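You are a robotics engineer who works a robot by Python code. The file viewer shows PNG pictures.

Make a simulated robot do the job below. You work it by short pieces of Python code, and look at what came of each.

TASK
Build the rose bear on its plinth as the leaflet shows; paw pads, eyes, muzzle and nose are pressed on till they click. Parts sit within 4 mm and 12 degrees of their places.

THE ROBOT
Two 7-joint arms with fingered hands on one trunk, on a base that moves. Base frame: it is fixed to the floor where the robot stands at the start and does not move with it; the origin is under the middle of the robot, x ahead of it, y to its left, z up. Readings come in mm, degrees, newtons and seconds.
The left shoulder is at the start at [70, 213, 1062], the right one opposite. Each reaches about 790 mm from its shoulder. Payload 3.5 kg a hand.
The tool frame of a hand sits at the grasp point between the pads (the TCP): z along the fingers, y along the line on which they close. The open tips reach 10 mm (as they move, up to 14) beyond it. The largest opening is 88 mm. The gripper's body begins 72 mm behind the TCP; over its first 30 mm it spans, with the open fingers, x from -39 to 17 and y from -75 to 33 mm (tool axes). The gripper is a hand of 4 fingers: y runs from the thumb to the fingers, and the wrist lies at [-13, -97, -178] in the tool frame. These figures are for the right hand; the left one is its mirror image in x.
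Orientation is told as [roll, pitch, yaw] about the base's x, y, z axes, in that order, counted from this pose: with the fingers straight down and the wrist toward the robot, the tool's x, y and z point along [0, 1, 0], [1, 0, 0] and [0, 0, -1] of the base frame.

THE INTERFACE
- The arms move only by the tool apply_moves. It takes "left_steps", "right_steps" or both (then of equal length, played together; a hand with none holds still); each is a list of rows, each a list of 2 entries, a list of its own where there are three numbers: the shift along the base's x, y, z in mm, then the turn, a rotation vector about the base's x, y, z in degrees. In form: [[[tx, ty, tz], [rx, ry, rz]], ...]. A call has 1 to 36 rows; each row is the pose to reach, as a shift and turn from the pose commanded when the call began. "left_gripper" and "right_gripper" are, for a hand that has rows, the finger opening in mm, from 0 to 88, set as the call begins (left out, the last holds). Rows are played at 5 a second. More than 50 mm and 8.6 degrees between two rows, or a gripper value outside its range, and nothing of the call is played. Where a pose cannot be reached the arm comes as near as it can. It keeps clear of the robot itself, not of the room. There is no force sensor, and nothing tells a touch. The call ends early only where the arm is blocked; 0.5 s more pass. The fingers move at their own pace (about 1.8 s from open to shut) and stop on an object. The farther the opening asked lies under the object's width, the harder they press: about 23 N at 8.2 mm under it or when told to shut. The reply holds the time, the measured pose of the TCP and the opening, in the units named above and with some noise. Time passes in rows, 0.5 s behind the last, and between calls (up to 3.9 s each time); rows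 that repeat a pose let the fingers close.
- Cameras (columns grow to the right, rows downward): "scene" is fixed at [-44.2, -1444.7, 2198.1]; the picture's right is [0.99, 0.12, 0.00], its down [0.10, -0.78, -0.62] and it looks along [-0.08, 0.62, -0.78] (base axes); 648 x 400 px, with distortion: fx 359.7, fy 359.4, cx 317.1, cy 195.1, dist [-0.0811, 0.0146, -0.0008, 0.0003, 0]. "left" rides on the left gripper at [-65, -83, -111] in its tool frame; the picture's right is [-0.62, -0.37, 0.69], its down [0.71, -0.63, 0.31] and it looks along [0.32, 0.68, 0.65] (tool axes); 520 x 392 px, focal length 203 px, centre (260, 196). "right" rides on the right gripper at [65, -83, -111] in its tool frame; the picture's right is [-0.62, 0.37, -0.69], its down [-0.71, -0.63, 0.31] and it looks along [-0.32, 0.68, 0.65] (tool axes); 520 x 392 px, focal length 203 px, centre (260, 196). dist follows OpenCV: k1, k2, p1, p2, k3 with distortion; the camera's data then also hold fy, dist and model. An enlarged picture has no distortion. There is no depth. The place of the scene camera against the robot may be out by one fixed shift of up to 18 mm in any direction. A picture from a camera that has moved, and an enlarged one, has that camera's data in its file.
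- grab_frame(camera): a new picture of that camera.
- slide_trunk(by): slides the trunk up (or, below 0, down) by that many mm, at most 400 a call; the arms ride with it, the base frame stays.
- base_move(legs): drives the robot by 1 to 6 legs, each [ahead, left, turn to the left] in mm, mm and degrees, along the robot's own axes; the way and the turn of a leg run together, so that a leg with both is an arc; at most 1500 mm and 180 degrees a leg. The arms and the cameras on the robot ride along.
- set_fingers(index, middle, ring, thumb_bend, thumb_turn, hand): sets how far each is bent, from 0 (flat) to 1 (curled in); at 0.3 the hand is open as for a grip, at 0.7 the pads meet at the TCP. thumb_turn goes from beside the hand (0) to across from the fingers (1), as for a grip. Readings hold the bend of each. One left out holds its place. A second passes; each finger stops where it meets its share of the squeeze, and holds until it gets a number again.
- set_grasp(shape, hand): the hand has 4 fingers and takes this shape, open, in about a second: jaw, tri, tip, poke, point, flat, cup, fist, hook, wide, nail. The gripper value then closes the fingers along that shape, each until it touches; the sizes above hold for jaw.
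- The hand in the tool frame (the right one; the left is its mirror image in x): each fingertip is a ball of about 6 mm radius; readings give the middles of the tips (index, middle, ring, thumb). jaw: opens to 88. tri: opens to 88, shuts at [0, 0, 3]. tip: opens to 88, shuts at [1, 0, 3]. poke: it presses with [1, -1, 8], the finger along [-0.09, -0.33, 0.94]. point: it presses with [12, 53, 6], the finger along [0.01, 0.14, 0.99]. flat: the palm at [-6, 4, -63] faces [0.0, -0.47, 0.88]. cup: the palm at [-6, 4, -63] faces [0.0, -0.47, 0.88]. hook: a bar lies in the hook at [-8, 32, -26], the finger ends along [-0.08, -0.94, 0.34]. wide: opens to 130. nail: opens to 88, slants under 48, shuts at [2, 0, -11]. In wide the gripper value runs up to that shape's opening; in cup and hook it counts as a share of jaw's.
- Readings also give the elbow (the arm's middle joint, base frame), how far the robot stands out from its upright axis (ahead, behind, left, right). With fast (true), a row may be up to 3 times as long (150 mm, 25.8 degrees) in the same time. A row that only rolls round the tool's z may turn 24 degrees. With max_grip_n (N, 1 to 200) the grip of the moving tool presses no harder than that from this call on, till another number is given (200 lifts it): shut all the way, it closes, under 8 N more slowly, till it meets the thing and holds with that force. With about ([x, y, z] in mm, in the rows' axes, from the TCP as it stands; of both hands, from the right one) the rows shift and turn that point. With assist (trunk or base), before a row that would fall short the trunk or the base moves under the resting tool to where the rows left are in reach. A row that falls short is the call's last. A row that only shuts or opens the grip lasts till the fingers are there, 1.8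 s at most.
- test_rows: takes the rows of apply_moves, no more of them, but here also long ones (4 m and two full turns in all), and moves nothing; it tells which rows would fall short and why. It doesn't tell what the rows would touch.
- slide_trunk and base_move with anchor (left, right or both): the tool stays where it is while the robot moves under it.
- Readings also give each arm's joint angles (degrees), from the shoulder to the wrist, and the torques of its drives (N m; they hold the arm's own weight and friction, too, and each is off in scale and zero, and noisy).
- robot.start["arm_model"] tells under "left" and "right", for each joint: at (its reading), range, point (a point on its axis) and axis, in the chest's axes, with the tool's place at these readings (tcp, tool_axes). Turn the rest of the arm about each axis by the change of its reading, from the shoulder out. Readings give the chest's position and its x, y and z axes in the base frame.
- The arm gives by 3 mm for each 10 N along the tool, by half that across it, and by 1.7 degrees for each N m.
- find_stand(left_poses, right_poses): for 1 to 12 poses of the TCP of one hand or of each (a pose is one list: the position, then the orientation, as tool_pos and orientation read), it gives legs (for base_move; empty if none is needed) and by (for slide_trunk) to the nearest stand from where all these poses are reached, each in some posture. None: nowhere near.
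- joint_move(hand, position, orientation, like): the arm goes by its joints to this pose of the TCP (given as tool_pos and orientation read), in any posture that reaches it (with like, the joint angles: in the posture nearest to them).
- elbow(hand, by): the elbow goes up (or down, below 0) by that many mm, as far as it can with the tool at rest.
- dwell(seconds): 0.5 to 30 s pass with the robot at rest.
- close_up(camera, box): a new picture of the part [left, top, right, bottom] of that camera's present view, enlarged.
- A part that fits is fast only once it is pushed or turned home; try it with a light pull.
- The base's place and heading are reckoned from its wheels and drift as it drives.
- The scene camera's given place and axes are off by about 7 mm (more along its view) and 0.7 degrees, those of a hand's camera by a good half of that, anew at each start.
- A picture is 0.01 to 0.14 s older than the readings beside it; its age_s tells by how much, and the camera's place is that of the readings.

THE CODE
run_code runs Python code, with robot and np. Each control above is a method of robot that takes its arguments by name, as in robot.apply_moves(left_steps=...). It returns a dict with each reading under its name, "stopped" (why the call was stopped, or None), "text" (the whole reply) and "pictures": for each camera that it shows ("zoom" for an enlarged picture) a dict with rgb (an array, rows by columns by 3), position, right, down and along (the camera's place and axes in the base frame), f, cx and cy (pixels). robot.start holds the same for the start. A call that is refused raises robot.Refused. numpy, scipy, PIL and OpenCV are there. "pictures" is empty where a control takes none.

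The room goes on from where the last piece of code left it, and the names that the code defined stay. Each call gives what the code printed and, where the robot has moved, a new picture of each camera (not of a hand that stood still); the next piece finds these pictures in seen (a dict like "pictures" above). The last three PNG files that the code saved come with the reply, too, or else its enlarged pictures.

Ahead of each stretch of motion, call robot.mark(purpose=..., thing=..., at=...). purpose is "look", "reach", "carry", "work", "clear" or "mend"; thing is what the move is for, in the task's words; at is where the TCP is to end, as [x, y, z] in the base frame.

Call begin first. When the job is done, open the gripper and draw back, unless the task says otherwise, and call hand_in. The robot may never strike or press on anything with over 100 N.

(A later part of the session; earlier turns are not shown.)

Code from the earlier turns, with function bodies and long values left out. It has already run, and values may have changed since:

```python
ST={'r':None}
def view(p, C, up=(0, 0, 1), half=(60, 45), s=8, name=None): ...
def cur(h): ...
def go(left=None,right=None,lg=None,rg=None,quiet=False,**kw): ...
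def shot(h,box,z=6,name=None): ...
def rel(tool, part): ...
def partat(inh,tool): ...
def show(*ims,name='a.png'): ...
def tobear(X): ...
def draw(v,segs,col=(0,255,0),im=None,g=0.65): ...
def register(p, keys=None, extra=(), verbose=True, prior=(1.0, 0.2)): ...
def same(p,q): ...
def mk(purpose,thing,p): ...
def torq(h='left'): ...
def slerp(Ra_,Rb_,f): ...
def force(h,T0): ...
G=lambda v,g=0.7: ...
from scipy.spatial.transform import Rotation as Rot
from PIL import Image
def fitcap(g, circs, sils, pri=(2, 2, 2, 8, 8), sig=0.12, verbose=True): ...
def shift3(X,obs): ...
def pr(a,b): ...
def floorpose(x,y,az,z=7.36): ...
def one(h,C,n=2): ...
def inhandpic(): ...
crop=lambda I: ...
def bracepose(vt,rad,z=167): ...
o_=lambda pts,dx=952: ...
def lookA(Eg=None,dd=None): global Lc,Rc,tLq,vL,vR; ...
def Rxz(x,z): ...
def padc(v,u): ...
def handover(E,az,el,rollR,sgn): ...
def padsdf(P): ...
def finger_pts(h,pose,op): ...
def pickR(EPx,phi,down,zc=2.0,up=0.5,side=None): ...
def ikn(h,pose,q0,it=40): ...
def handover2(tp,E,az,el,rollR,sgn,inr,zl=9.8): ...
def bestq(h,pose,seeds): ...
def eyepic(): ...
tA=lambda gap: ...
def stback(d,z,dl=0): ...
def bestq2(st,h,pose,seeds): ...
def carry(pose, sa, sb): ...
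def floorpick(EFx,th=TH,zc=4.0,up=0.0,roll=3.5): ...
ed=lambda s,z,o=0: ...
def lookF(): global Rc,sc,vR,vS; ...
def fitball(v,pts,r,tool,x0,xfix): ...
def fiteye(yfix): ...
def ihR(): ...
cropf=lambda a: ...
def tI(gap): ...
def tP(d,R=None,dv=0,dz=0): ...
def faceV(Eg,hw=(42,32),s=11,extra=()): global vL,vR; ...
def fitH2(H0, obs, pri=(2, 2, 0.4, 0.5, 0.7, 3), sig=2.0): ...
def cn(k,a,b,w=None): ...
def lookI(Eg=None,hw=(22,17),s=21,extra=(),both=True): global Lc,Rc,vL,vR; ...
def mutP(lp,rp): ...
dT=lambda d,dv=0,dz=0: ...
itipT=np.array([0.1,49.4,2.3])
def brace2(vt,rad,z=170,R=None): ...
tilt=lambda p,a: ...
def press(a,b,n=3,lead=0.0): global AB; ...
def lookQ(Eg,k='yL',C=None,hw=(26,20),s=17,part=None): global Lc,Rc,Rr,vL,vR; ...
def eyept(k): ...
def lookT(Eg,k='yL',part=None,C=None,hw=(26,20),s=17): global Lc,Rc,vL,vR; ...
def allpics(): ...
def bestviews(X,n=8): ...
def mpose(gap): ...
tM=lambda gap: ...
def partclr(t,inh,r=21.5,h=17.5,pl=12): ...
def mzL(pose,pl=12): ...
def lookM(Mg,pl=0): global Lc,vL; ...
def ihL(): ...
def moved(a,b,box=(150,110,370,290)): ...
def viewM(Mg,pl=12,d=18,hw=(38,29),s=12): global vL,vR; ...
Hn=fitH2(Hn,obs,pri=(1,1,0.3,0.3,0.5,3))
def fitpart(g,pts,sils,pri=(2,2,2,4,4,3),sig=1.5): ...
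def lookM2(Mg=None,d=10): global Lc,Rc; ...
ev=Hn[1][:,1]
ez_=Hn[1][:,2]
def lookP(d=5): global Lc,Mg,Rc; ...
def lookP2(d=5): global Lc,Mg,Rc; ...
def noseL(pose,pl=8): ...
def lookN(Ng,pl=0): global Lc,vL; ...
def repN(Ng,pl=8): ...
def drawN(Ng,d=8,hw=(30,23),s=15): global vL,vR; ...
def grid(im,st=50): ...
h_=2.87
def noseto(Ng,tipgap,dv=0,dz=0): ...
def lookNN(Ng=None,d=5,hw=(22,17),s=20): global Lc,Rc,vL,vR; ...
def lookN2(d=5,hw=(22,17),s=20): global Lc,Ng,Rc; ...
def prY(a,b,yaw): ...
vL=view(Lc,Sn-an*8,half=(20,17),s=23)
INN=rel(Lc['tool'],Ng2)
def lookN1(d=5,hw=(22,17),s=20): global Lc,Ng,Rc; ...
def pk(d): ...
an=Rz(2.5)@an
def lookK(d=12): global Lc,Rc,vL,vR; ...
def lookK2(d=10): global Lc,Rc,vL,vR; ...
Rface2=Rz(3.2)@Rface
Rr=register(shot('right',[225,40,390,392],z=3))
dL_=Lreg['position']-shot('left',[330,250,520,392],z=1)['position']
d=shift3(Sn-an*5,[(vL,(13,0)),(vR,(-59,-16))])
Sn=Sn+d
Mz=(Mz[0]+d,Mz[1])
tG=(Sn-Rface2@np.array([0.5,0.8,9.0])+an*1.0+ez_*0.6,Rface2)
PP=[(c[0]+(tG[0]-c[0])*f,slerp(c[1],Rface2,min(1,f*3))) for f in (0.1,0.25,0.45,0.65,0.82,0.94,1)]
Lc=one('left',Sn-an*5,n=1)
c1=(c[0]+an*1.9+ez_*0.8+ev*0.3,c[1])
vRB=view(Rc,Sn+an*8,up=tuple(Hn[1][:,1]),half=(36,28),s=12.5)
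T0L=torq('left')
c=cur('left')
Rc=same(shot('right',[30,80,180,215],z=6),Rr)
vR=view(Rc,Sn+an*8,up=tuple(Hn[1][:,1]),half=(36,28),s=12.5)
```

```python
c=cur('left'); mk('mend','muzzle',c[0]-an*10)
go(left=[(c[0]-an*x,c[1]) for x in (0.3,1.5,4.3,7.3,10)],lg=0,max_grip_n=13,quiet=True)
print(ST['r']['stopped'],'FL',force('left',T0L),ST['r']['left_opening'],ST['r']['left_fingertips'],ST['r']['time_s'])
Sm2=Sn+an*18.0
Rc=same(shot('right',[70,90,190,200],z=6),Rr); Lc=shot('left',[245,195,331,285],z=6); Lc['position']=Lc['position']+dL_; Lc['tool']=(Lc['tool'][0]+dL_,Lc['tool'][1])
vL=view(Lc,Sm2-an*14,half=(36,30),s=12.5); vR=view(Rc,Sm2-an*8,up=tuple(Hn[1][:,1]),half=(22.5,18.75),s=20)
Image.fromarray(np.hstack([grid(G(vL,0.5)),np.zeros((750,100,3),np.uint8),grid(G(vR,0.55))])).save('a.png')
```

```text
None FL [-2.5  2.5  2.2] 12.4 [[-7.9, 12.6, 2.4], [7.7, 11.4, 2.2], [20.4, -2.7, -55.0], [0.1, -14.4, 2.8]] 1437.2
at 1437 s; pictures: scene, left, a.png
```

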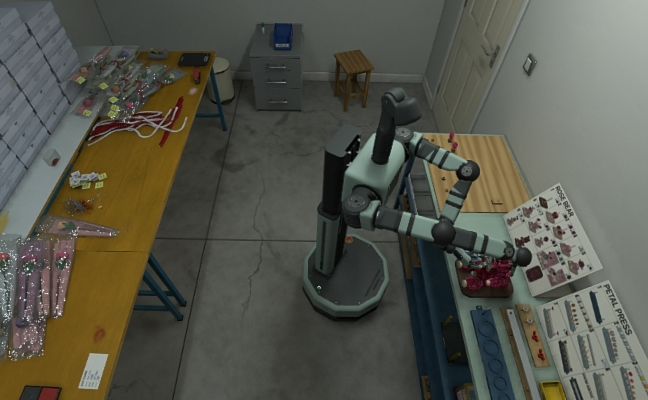

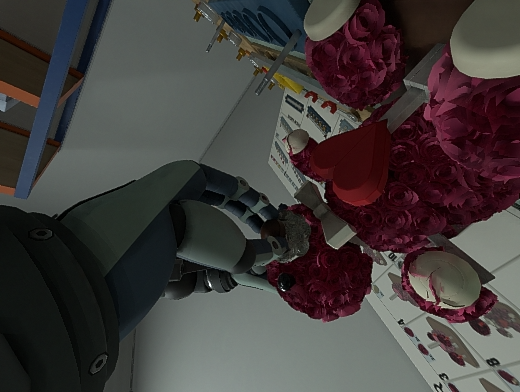

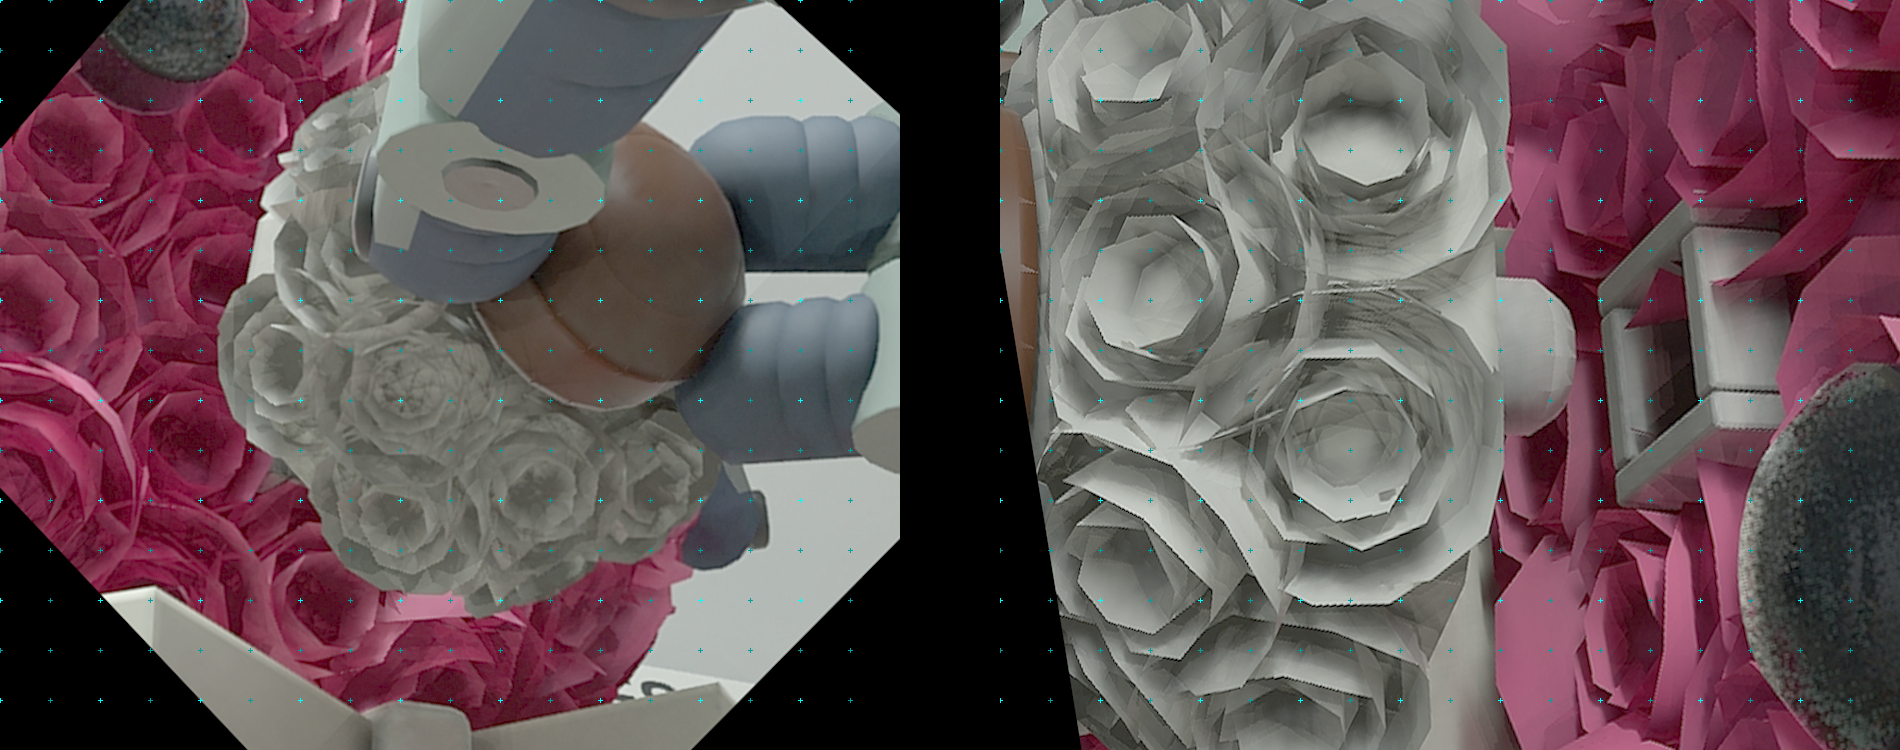

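```python
c=cur('left'); mk('mend','muzzle',c[0]+an*15); vR_a=vR
go(left=[(c[0]+an*x+ev*0.4,c[1]) for x in (2.5,5,7.2)],quiet=True)
print(ST['r']['stopped'],'FL',force('left',T0L),ST['r']['left_opening'])
Rc=same(shot('right',[70,90,190,200],z=6),Rr); vR=view(Rc,Sm2-an*8,up=tuple(Hn[1][:,1]),half=(22.5,18.75),s=20); show(G(vR_a,0.55),G(vR,0.55))
```

```text
None FL [-0.4  1.5  1.2] 12.4
at 1438 s; pictures: scene, left, a.png
```

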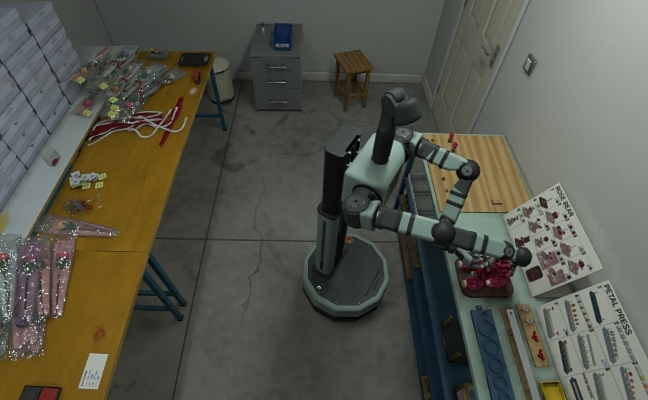

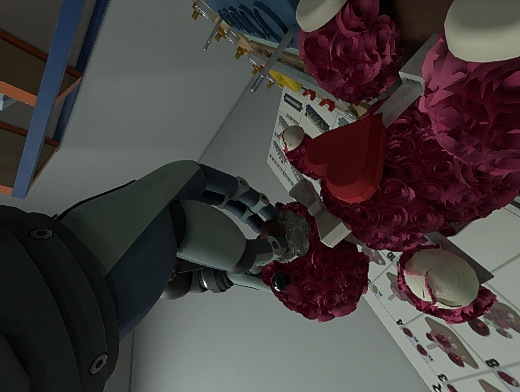

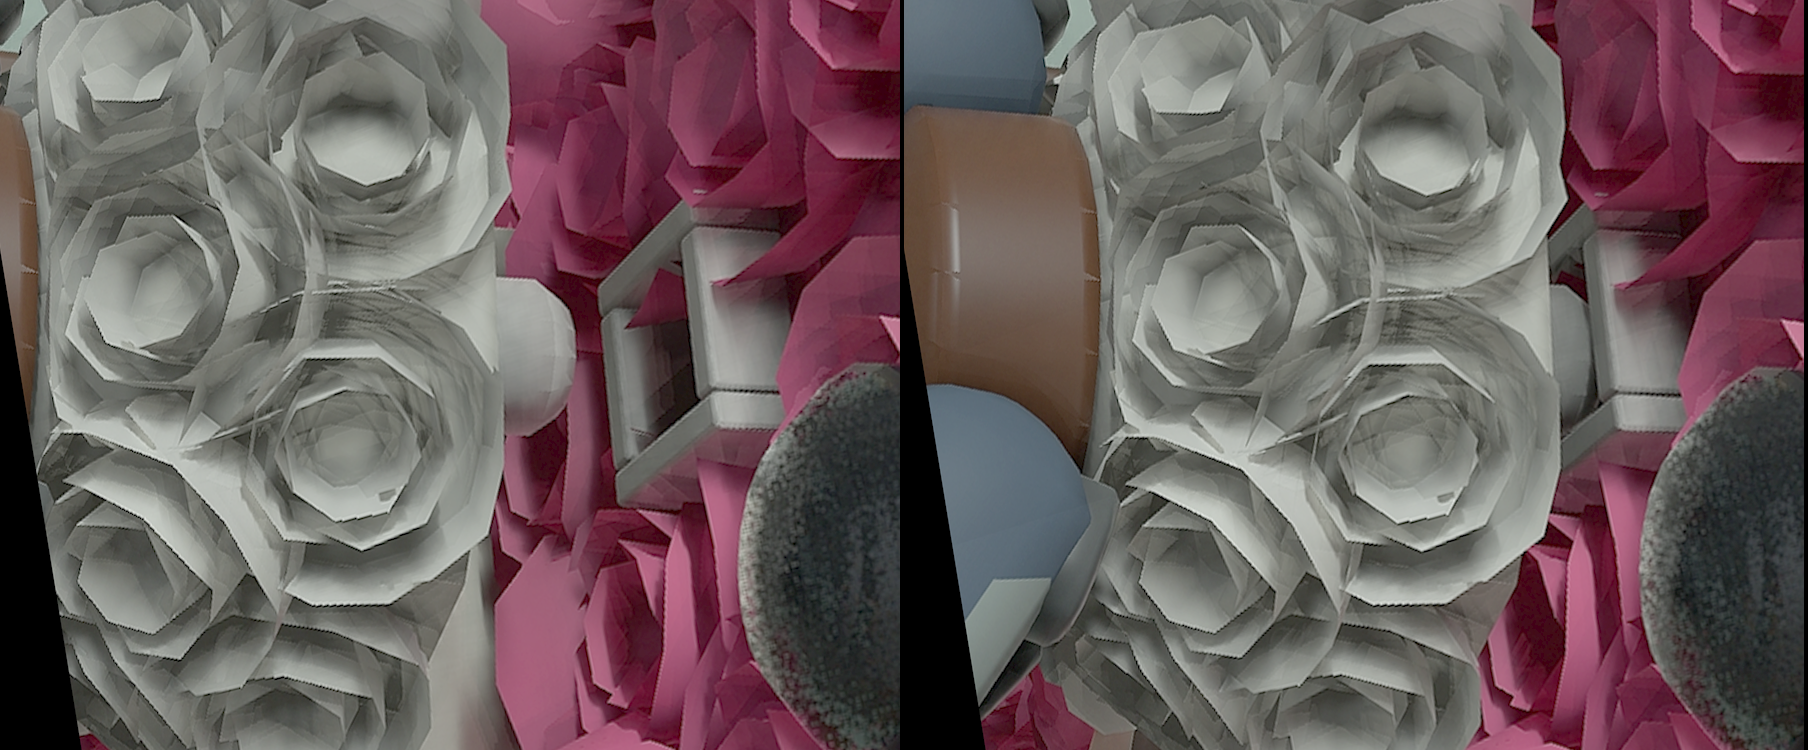

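```python
c=cur('left')
go(left=[(c[0]+an*x+ev*0.1,c[1]) for x in (2.5,5,7,8.4)],lg=0,max_grip_n=20,quiet=True)
print(ST['r']['stopped'],'FL',force('left',T0L),ST['r']['left_opening'],ST['r']['left_fingertips'])
Rc=same(shot('right',[30,80,180,215],z=6),Rr); vR=view(Rc,Sn+an*8,up=tuple(Hn[1][:,1]),half=(36,28),s=12.5)
show(G(vRB,0.6),G(vR,0.6)); print(np.round(tobear(Sn),1),np.round(tobear(cur('right')[0]+cur('right')[1]@itipT),1))
```

```text
None FL [-2.1  3.4  3.3] 11.1 [[-7.5, 10.8, 3.0], [8.2, 11.0, 3.1], [20.4, -2.7, -55.0], [0.1, -14.4, 2.8]]
[-63.9  -2.  146.2] [ 65.    1.6 165.8]
at 1439 s; pictures: scene, left, a.png
```

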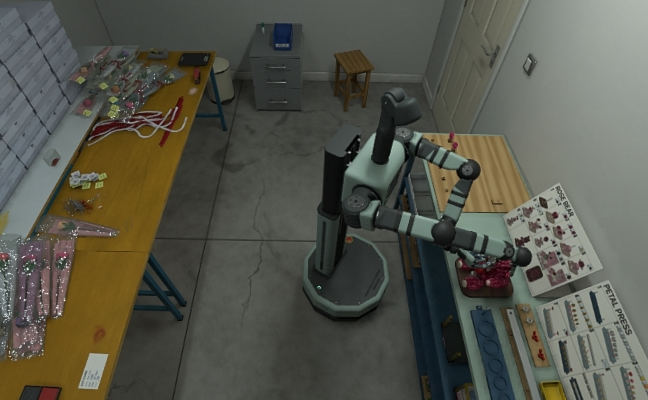

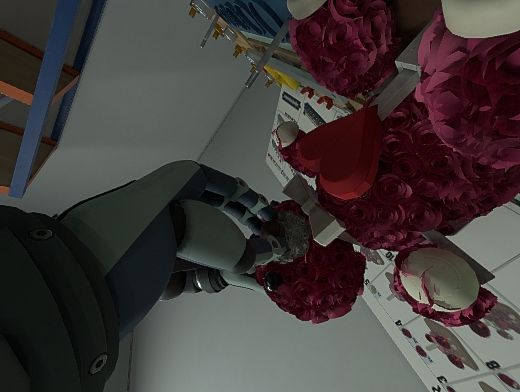

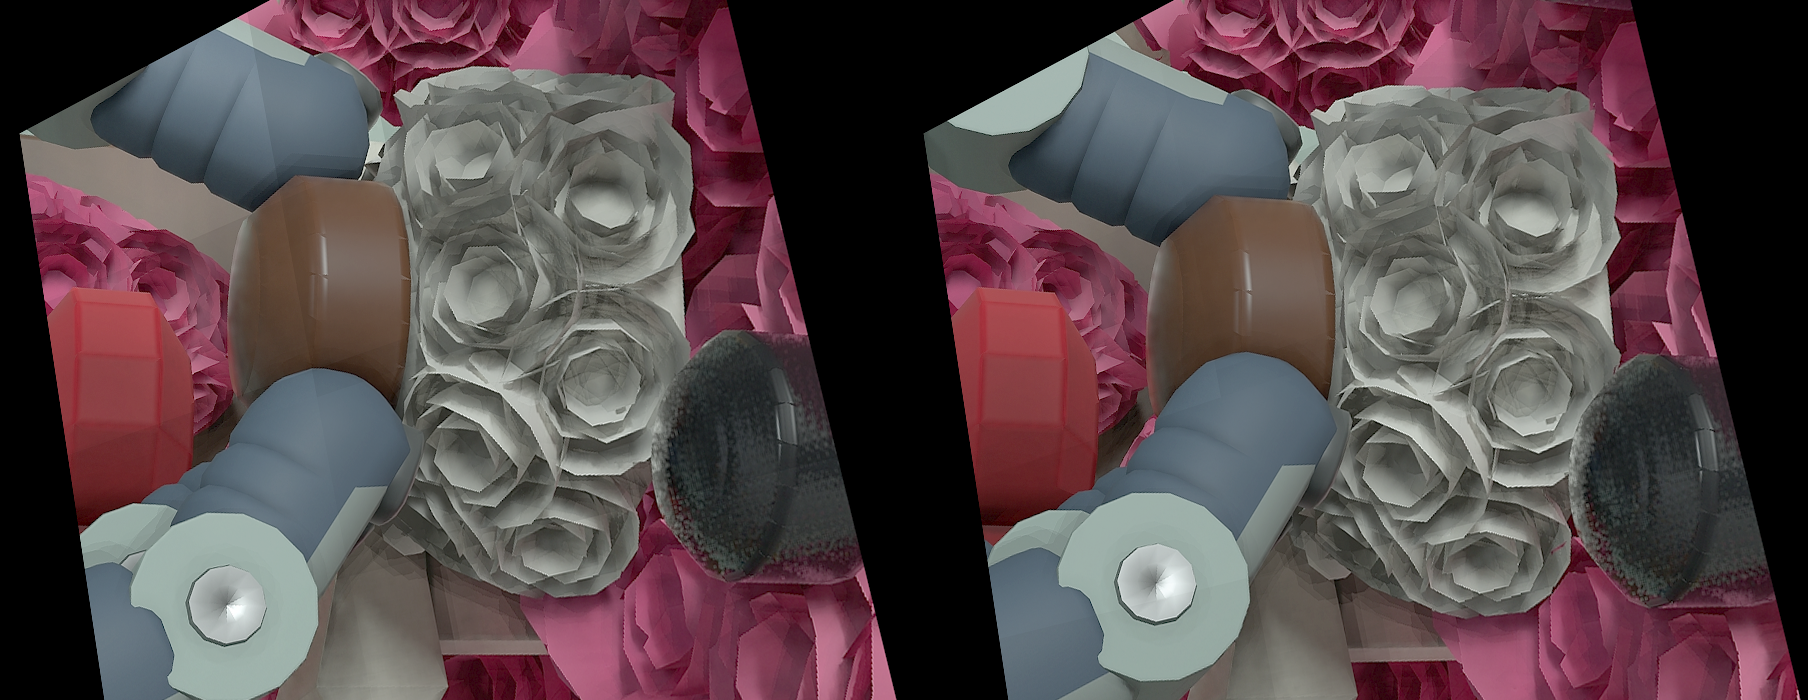

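```python
cL=cur('left'); cR=cur('right'); n_=-an; lat=np.zeros(3); T0L=torq('left'); T0R=torq('right'); mk('work','muzzle',cL[0]+an*19)
ps=[pr(*x) for x in [(0,4),(0,8),(0.4,11.3),(2,14),(4.6,17.2),(7.2,20.2),(10,23.3)]]
go(left=[p[0] for p in ps],right=[p[1] for p in ps],quiet=True); AB=[10,23.3]
print(ST['r']['stopped'],'FL',force('left',T0L),ST['r']['left_opening'],ST['r']['left_fingertips'],ST['r']['right_fingertips'][0],ST['r']['time_s'])
def lookK3():
    global Lc,Rc,vL,vR
    C=Sn+an*5; Rc=shot('right',[80,95,230,230],z=6); Lc=shot('left',[245,195,331,285],z=6); Lc['position']=Lc['position']+dL_
    vL=view(Lc,C,half=(36,28),s=12.5); vR=view(Rc,C,up=tuple(Hn[1][:,1]),half=(36,28),s=12.5); show(G(vL,0.55),G(vR,0.6))
lookK3()
```

```text
None FL [18.5 -4.5 -3.5] 11.1 [[-7.5, 10.8, 3.0], [9.5, 11.4, 2.3], [20.4, -2.7, -55.0], [0.1, -14.4, 2.8]] [-3.5, 52.2, -0.5] 1441.3
at 1441 s; pictures: scene, right, a.png
```

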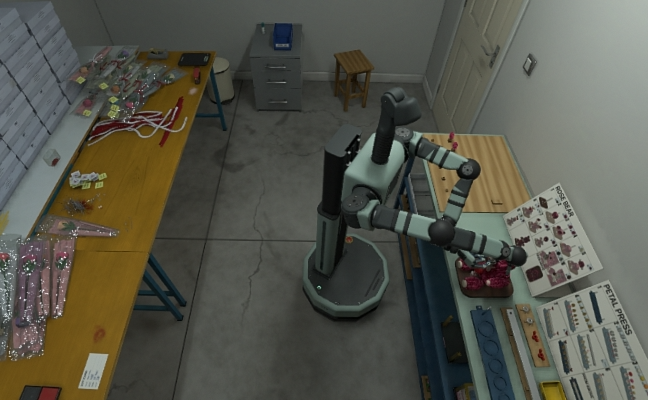

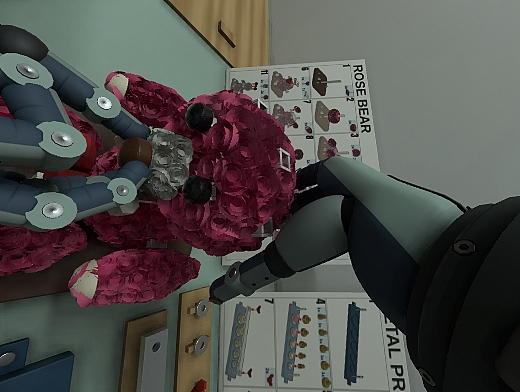

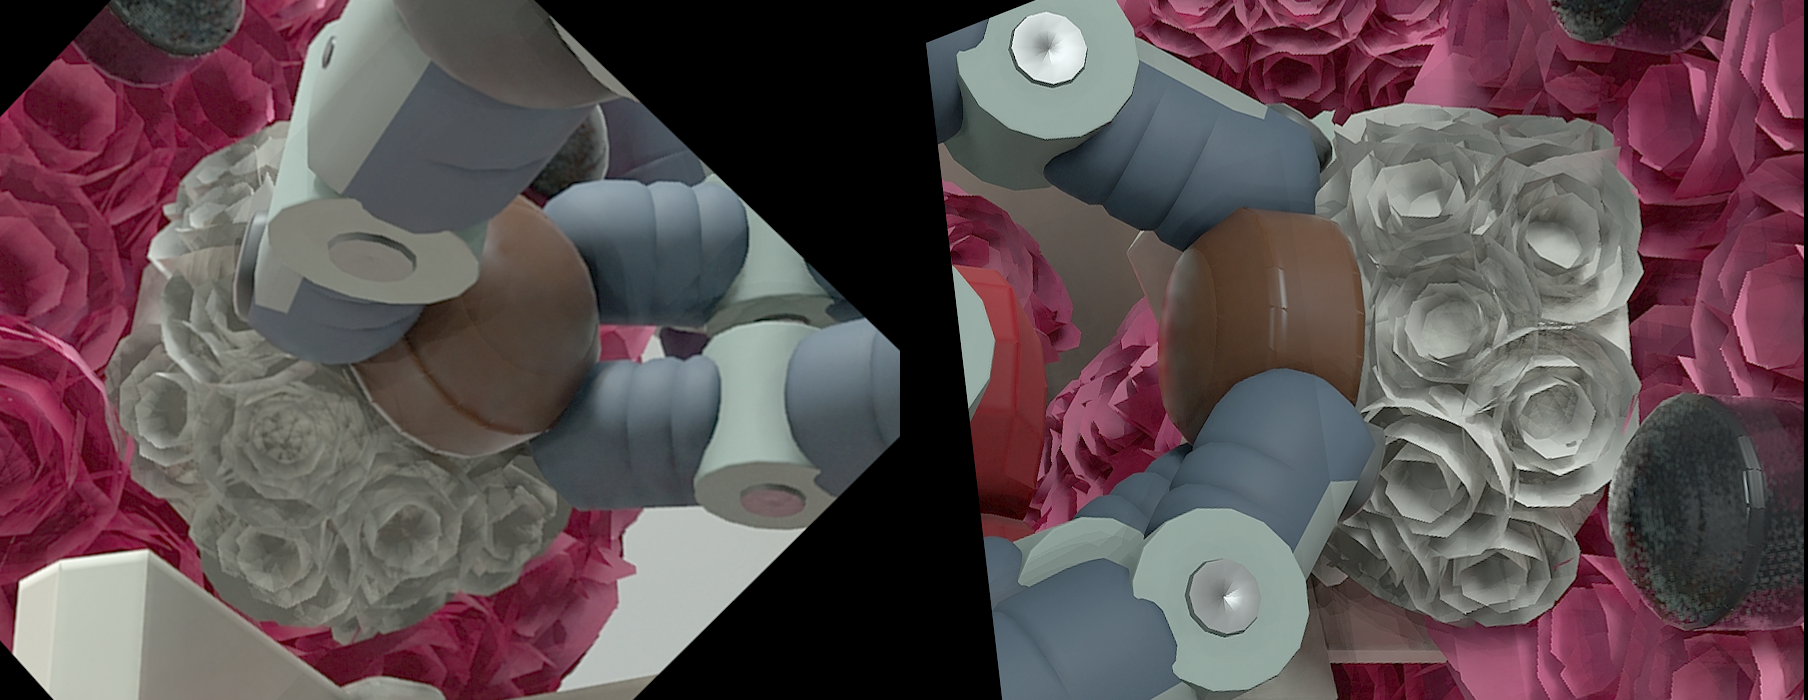

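```python
press(19.8,33.5,n=4); lookK3(); print(ST['r']['left_opening'],ST['r']['left_fingertips'],ST['r']['time_s'])
```

```text
None FL [35.6 -7.8 -8.8] FR [-19.6   4.7 -12.3] [-8.9, 8.9, 2.9] [-2.7, 54.3, -1.4]
12.3 [[-8.9, 8.9, 2.9], [7.0, 10.8, 1.7], [20.4, -2.7, -55.0], [-0.3, -16.3, 3.2]] 1442.6
at 1443 s; pictures: scene, right, a.png
```

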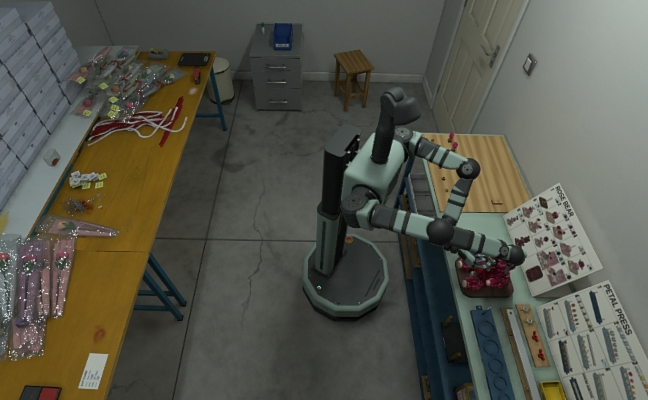

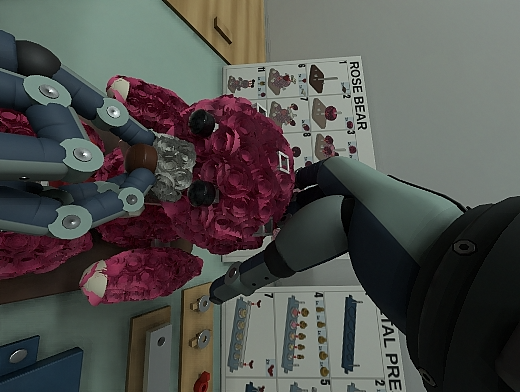

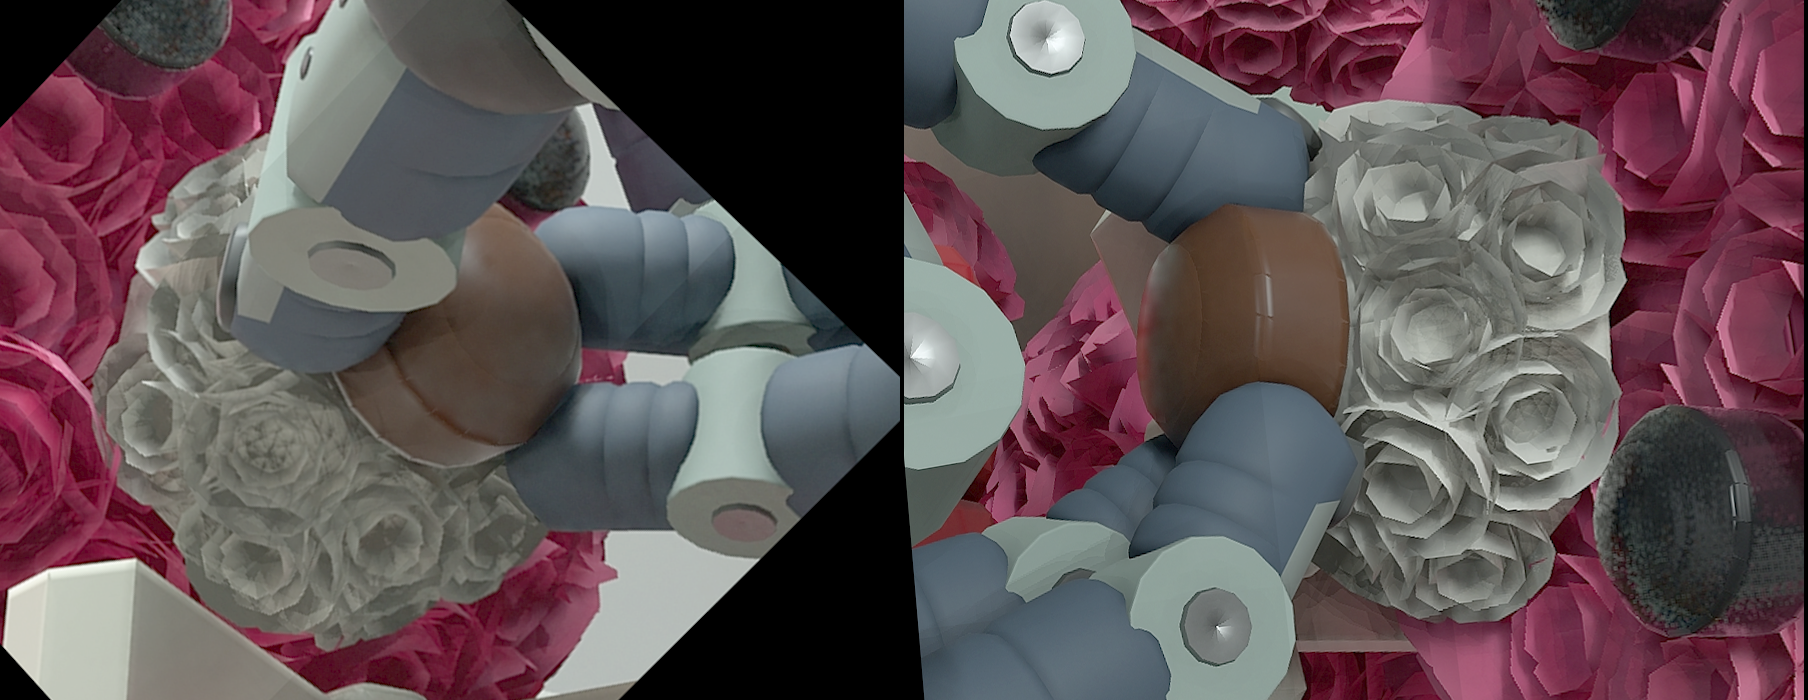

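```python
ps=[pr(*x) for x in [(15.5,28.8),(11,24),(7,19.5),(3.4,15),(1.5,11),(0.8,7),(0.8,3.5)]]
go(left=[p[0] for p in ps],right=[p[1] for p in ps],quiet=True); AB=[0.8,3.5]
print(ST['r']['stopped'],'FL',force('left',T0L),ST['r']['time_s'])
Rr=register(shot('right',[225,40,390,392],z=3))
Rc=same(shot('right',[30,80,190,215],z=6),Rr); vRB=view(Rc,Sn+an*8,up=tuple(Hn[1][:,1]),half=(36,28),s=12.5); show(G(vRB,0.6),G(vRB,0.6))
```

```text
None FL [ 3.1 -0.2 -3.5] 1444.5
reg right 257 d [-0.89  0.33 -1.06  0.12  0.11  0.12] rms 0.25 true-cmd [-1.28  1.37  0.56] [0.28 0.07 0.03]
at 1446 s; pictures: scene, right, a.png
```

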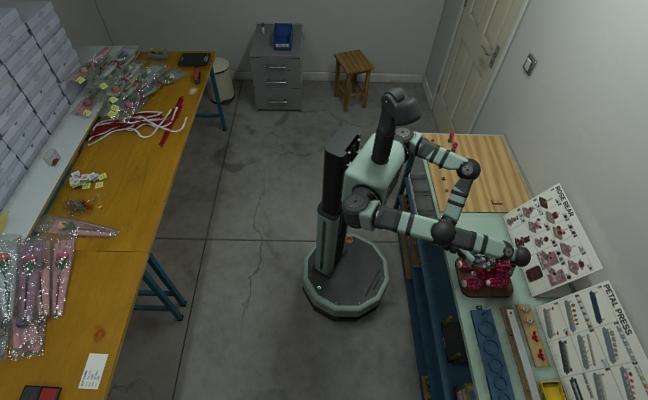

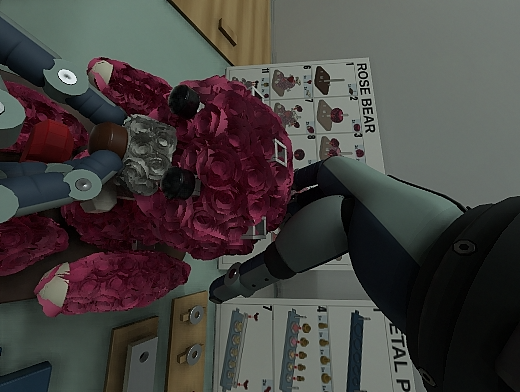

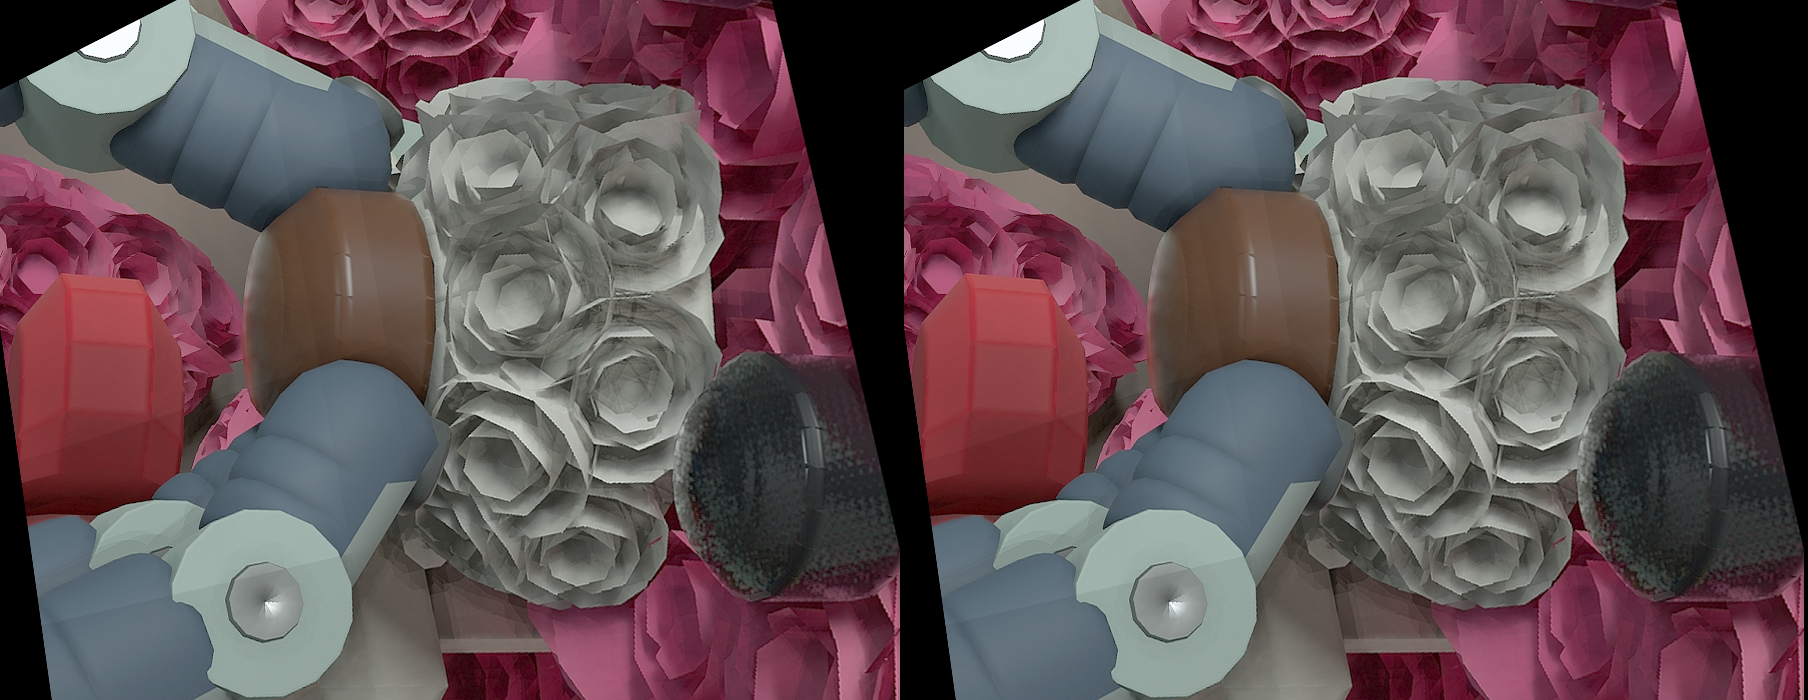

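```python
c=cur('left'); mk('work','muzzle',c[0]-an*6)
go(left=[(c[0]-an*x-ev*x*0.1,c[1]) for x in (0.4,1.0,2.6,4.4,6.2)],lg=0,max_grip_n=4,quiet=True)
print(ST['r']['stopped'],'FL',force('left',T0L),ST['r']['left_opening'])
Rc=same(shot('right',[30,80,190,215],z=6),Rr); vR=view(Rc,Sn+an*8,up=tuple(Hn[1][:,1]),half=(36,28),s=12.5); show(G(vRB,0.6),G(vR,0.6))
```

```text
None FL [ 0.8 -2.4 -1.9] 11.6
at 1447 s; pictures: scene, left, a.png
```

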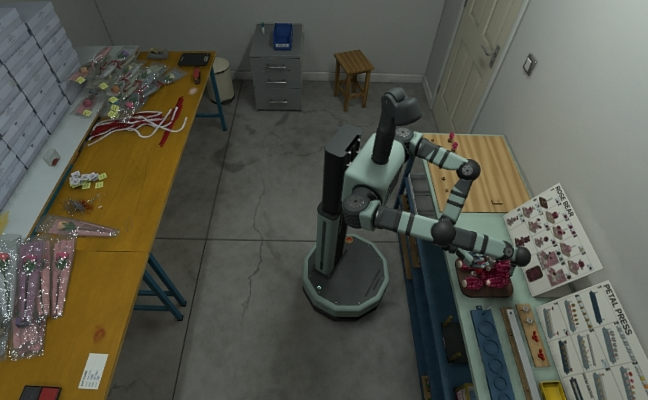

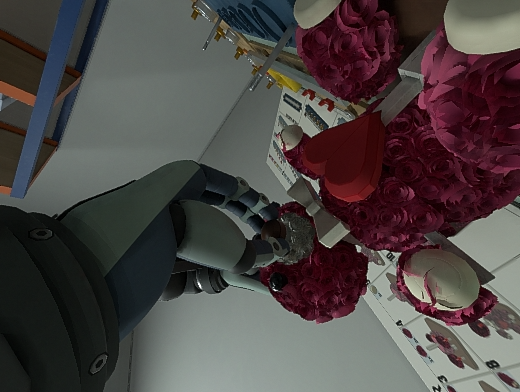

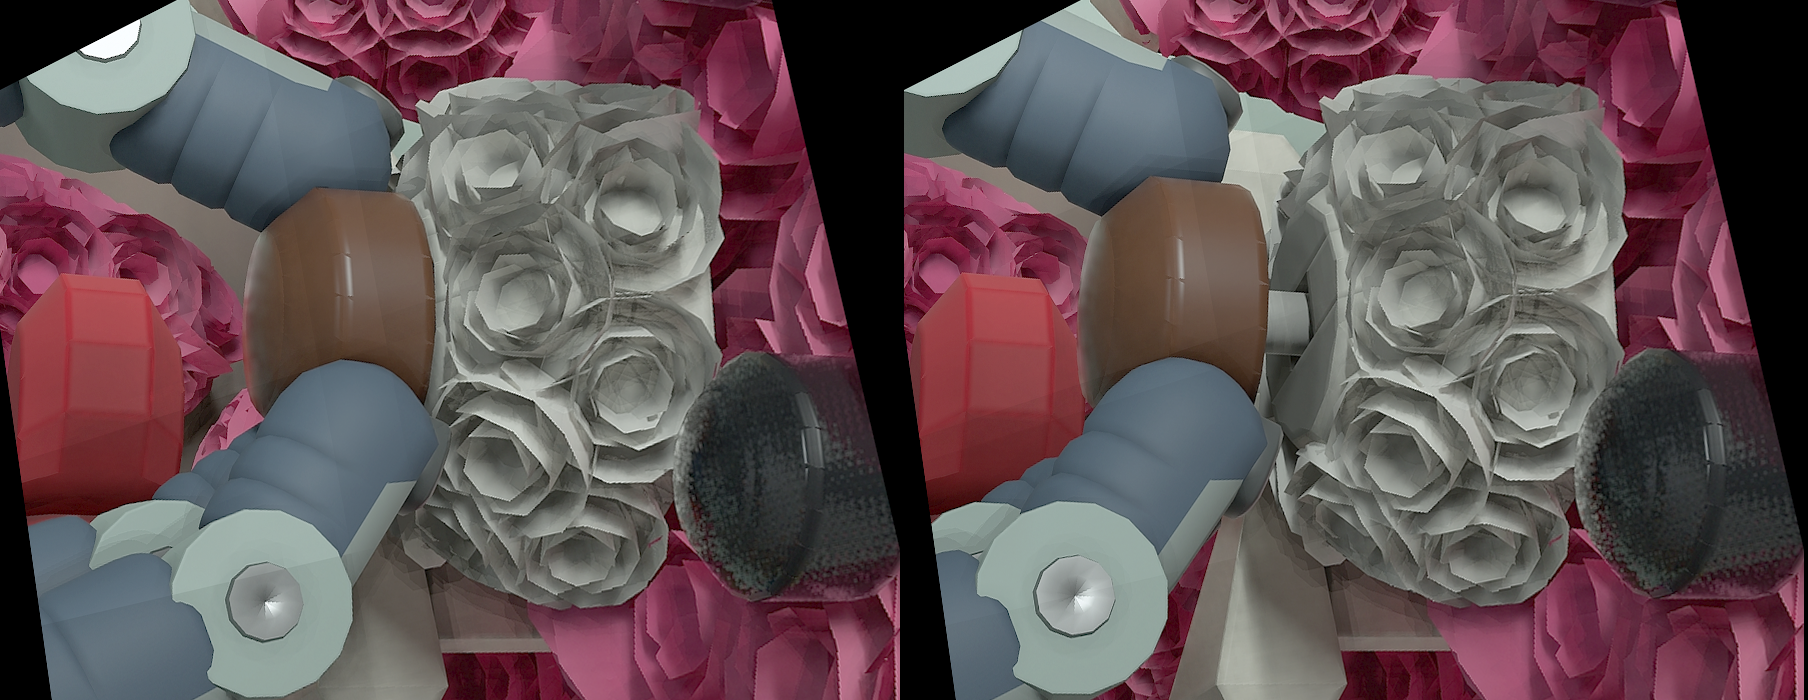

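```python
c=cur('left'); mk('mend','nose',c[0]-an*6.5)
go(left=[(c[0]-an*x,c[1]) for x in (1.5,4.2,6.6)],lg=0,max_grip_n=8,quiet=True)
print(ST['r']['stopped'],'FL',force('left',T0L),ST['r']['left_opening'],ST['r']['left_fingertips'],ST['r']['time_s'])
Sn=Sn+an*1.5-ev*0.8; Mz=(Sn+an*17.8,np.column_stack([[0,0,1.],np.cross([0,0,1.],an),-an])@Rot.from_rotvec([0,0,np.radians(3.5)]).as_matrix())
Lc=one('left',Sn-an*8,n=1); Lc['position']=Lc['position']+dL_; Lc['tool']=(Lc['tool'][0]+dL_,Lc['tool'][1])
Rc=same(shot('right',[35,90,145,195],z=6),Rr); Ng=partat(INN,Lc['tool']); repN(Ng)
vL=view(Lc,Sn-an*8,half=(20,17),s=23); vR=view(Rc,Sn-an*8,up=tuple(Hn[1][:,1]),half=(20,17),s=23)
Image.fromarray(np.hstack([grid(G(vL,0.5)),np.zeros((782,80,3),np.uint8),grid(G(vR,0.55))])).save('a.png')
```

```text
None FL [-0.3 -0.9 -1.2] 11.8 [[-7.7, 10.6, 2.8], [6.9, 12.7, 2.6], [20.6, -3.0, -55.6], [0.5, -15.0, 2.6]] 1448.5
underside [-11.96  -0.35   0.56] peg tip [-3.98  0.25  0.56] tilt (v,z) [4.3 0. ]
at 1448 s; pictures: scene, left, a.png
```

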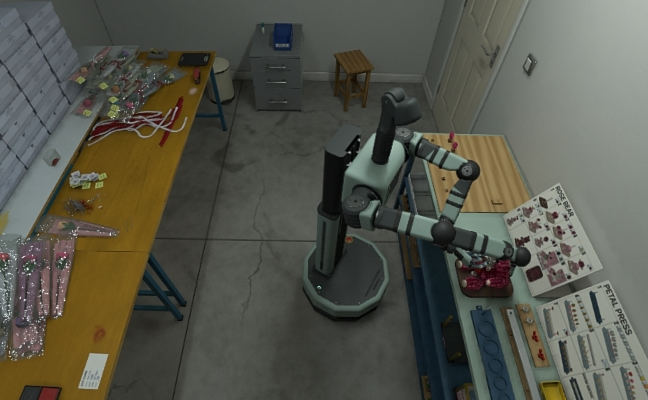

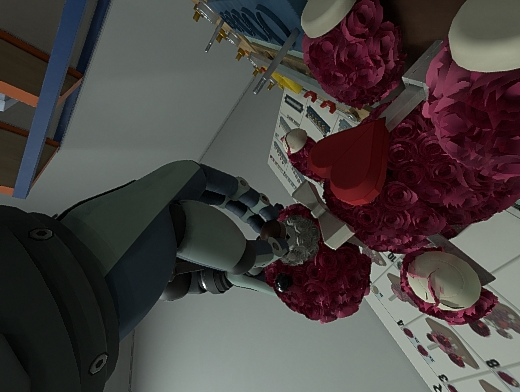

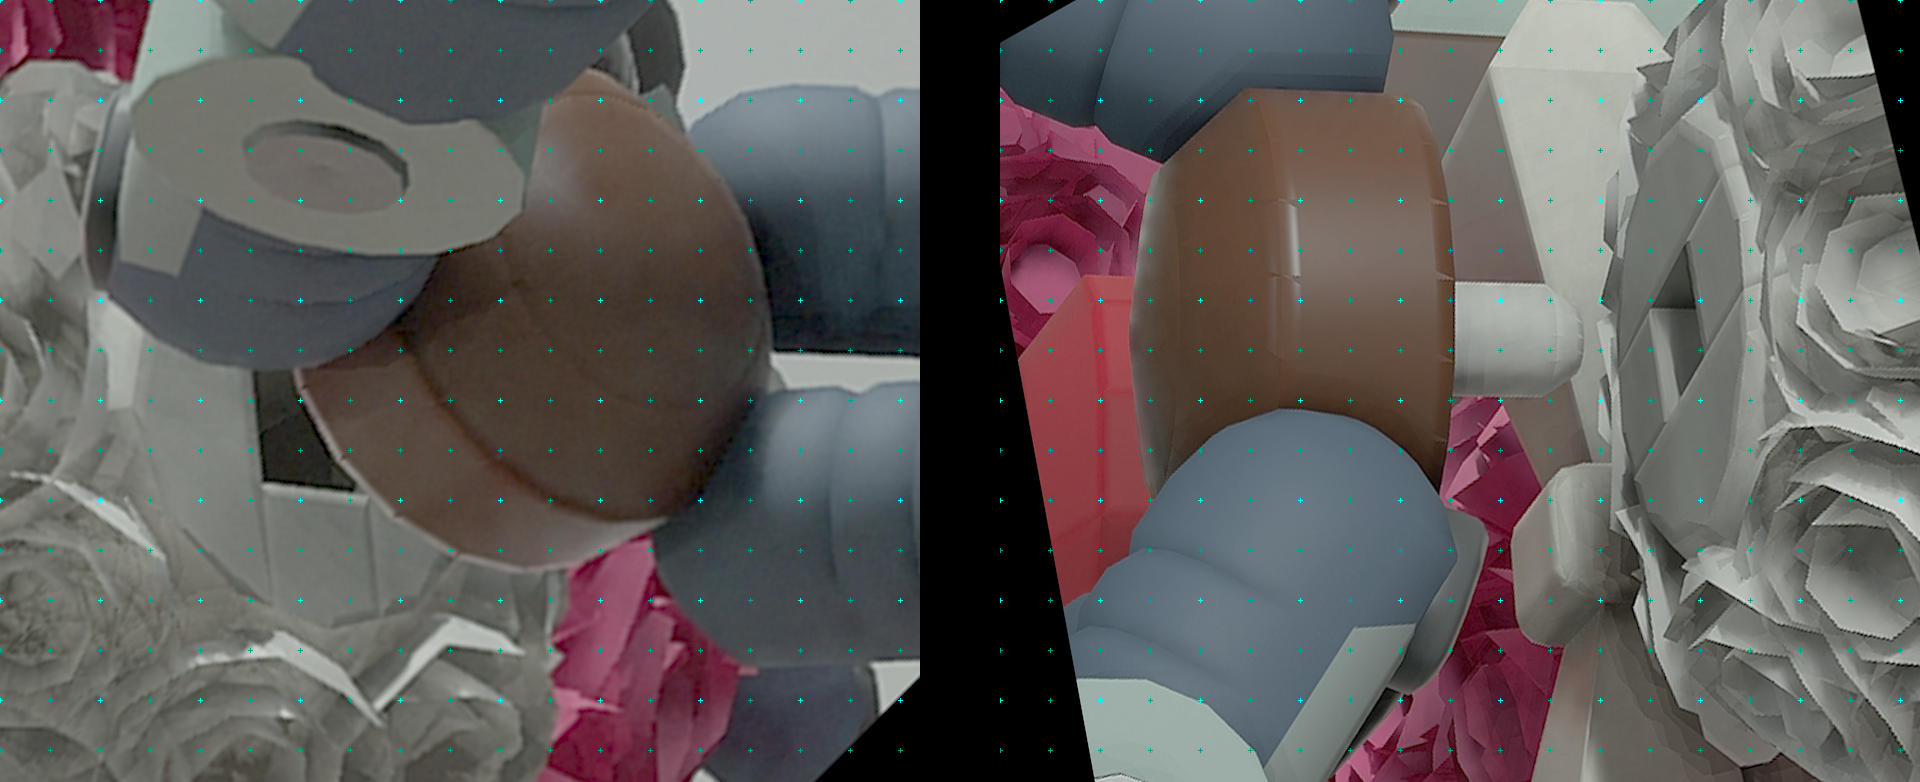

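```python
pts=[(vL,(-h_,-h_,17.8),(365,497)),(vL,(-h_,h_,17.8),(263,483)),
     (vR,(h_,h_,17.8),(690,241)),(vR,(h_,-h_,17.8),(702,363)),(vR,(-h_,-h_,17.8),(665,428)),(vR,(-h_,h_,17.8),(650,308))]
Mz2=fitpart(Mz,[(v,l,np.array(u,float)) for v,l,u in pts],[],pri=(3,3,3,1.5,1.5,4),sig=2.5)
print('hole rel',np.round((Mz2[0]+Mz2[1][:,2]*17.8-Sn)@Hn[1],2))
Ng2=fitcap(Ng,[(vL,6.6,10.25,[(405,340),(440,400),(500,465),(570,510),(625,520)]),(vL,0.1,10.3,[(296,375),(338,460),(395,517),(455,555),(530,570)]),(vR,0,10.3,[(430,120),(448,200),(454,280),(455,360),(447,445)])],
   [(vR,2.45,[(462,282),(540,283),(462,397),(540,397)]),(vR,10.35,[(255,89),(400,95)])])
Mz=Mz2; Sn=Mz[0]+Mz[1][:,2]*17.8; repN(Ng2); print(np.round(rel(Lc['tool'],Ng2)[0],2), np.round(np.degrees((-Mz[1][:,2]@Hn[1])[1:]),1))
show(draw(vL,noseL(Ng2,8)+mzL(Mz,0)[32:],g=0.55),draw(vR,noseL(Ng2,8)+mzL(Mz,0)[32:],g=0.55))
```

```text
[ 1.43  2.09  0.8  -0.87  1.04  4.61] [-3.5 -1.7 -5.6 -0.4 -1.3  3.7  0.3  0.3 -0.3 -0.1 -0.1  3.6]
hole rel [1.53 2.31 1.1 ]
x [ 0.38  1.76 -0.08  2.05  4.2 ] res [1.2 0.6 0.4 2.3 2.4 1.8 0.1 0.5 0.1 0.3 4.3 1.5 0.1 0.4 0.8 0.5 0.3 0.6 0.8 2.4 1.6]
underside [-13.01  -0.93  -0.62] peg tip [-5.09  0.03 -1.16] tilt (v,z) [ 6.9 -3.9]
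[ 0.27 -1.08  9.4 ] [ 2.8 -0.9]
at 1448 s; pictures: a.png
```

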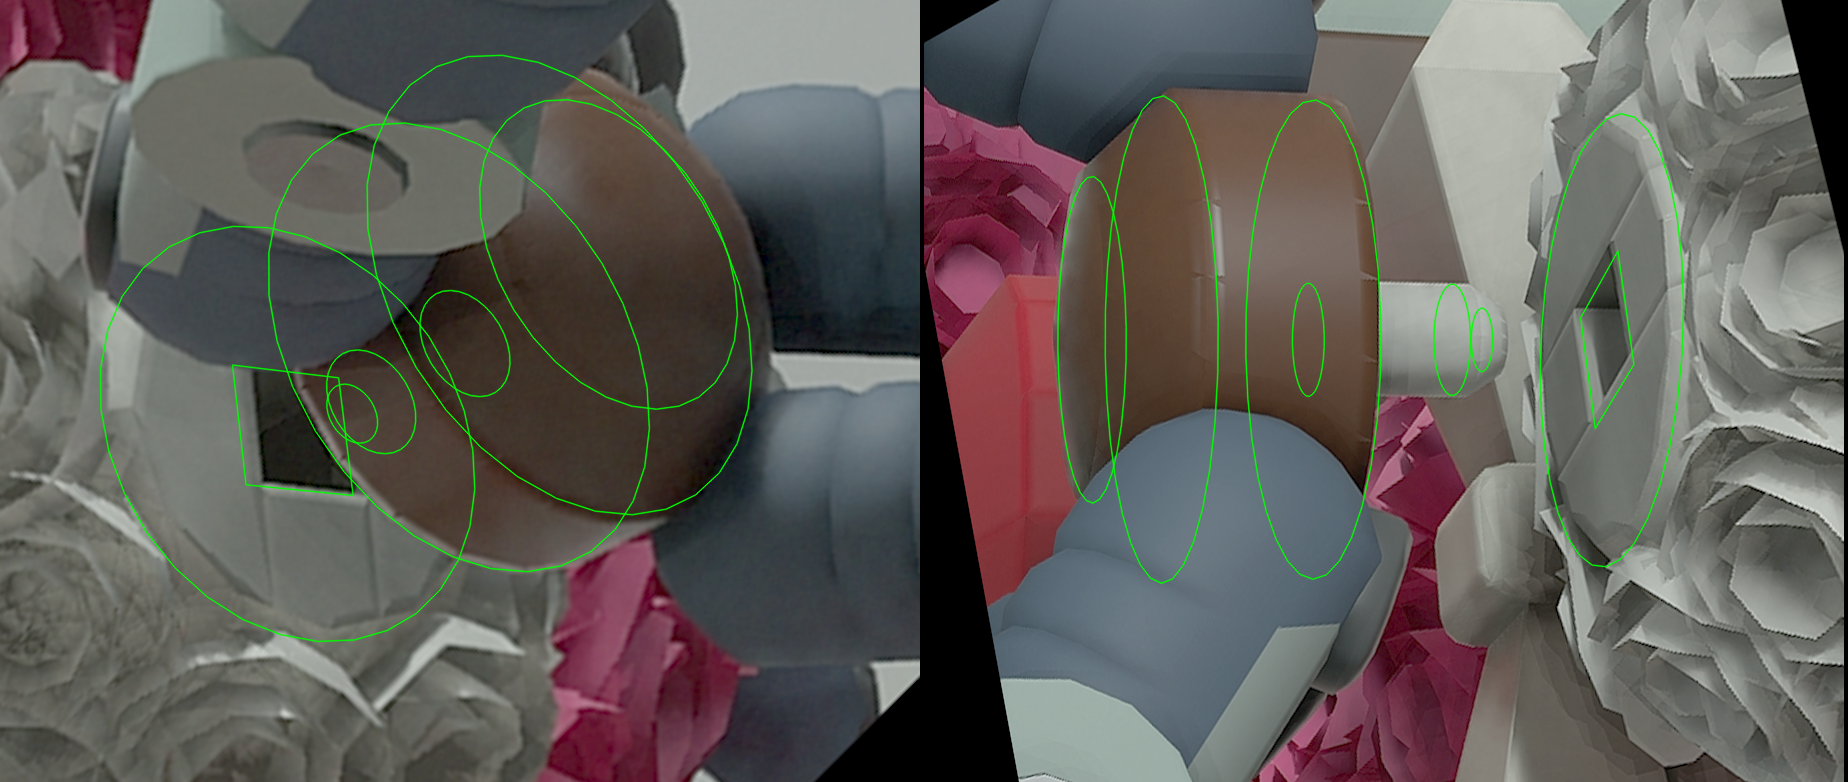

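```python
c=cur('left'); mk('mend','nose',c[0]+an*13); vR_a=vR; T0L=torq('left')
go(left=[(c[0]+an*x+ev*0.4+ez_*0.2,c[1]) for x in (2.2,4.6,6.8)],quiet=True)
print(ST['r']['stopped'],'FL',force('left',T0L),ST['r']['left_opening'])
Rc=same(shot('right',[35,90,145,195],z=6),Rr); 
vR=view(Rc,vR_a['position']+vR_a['along']*vR_a['f']/23,up=tuple(Hn[1][:,1]),half=(20,17),s=23); show(G(vR_a,0.55),G(vR,0.55))
```

```text
None FL [ 1.8 -1.8 -1.5] 11.1
at 1449 s; pictures: scene, left, a.png
```

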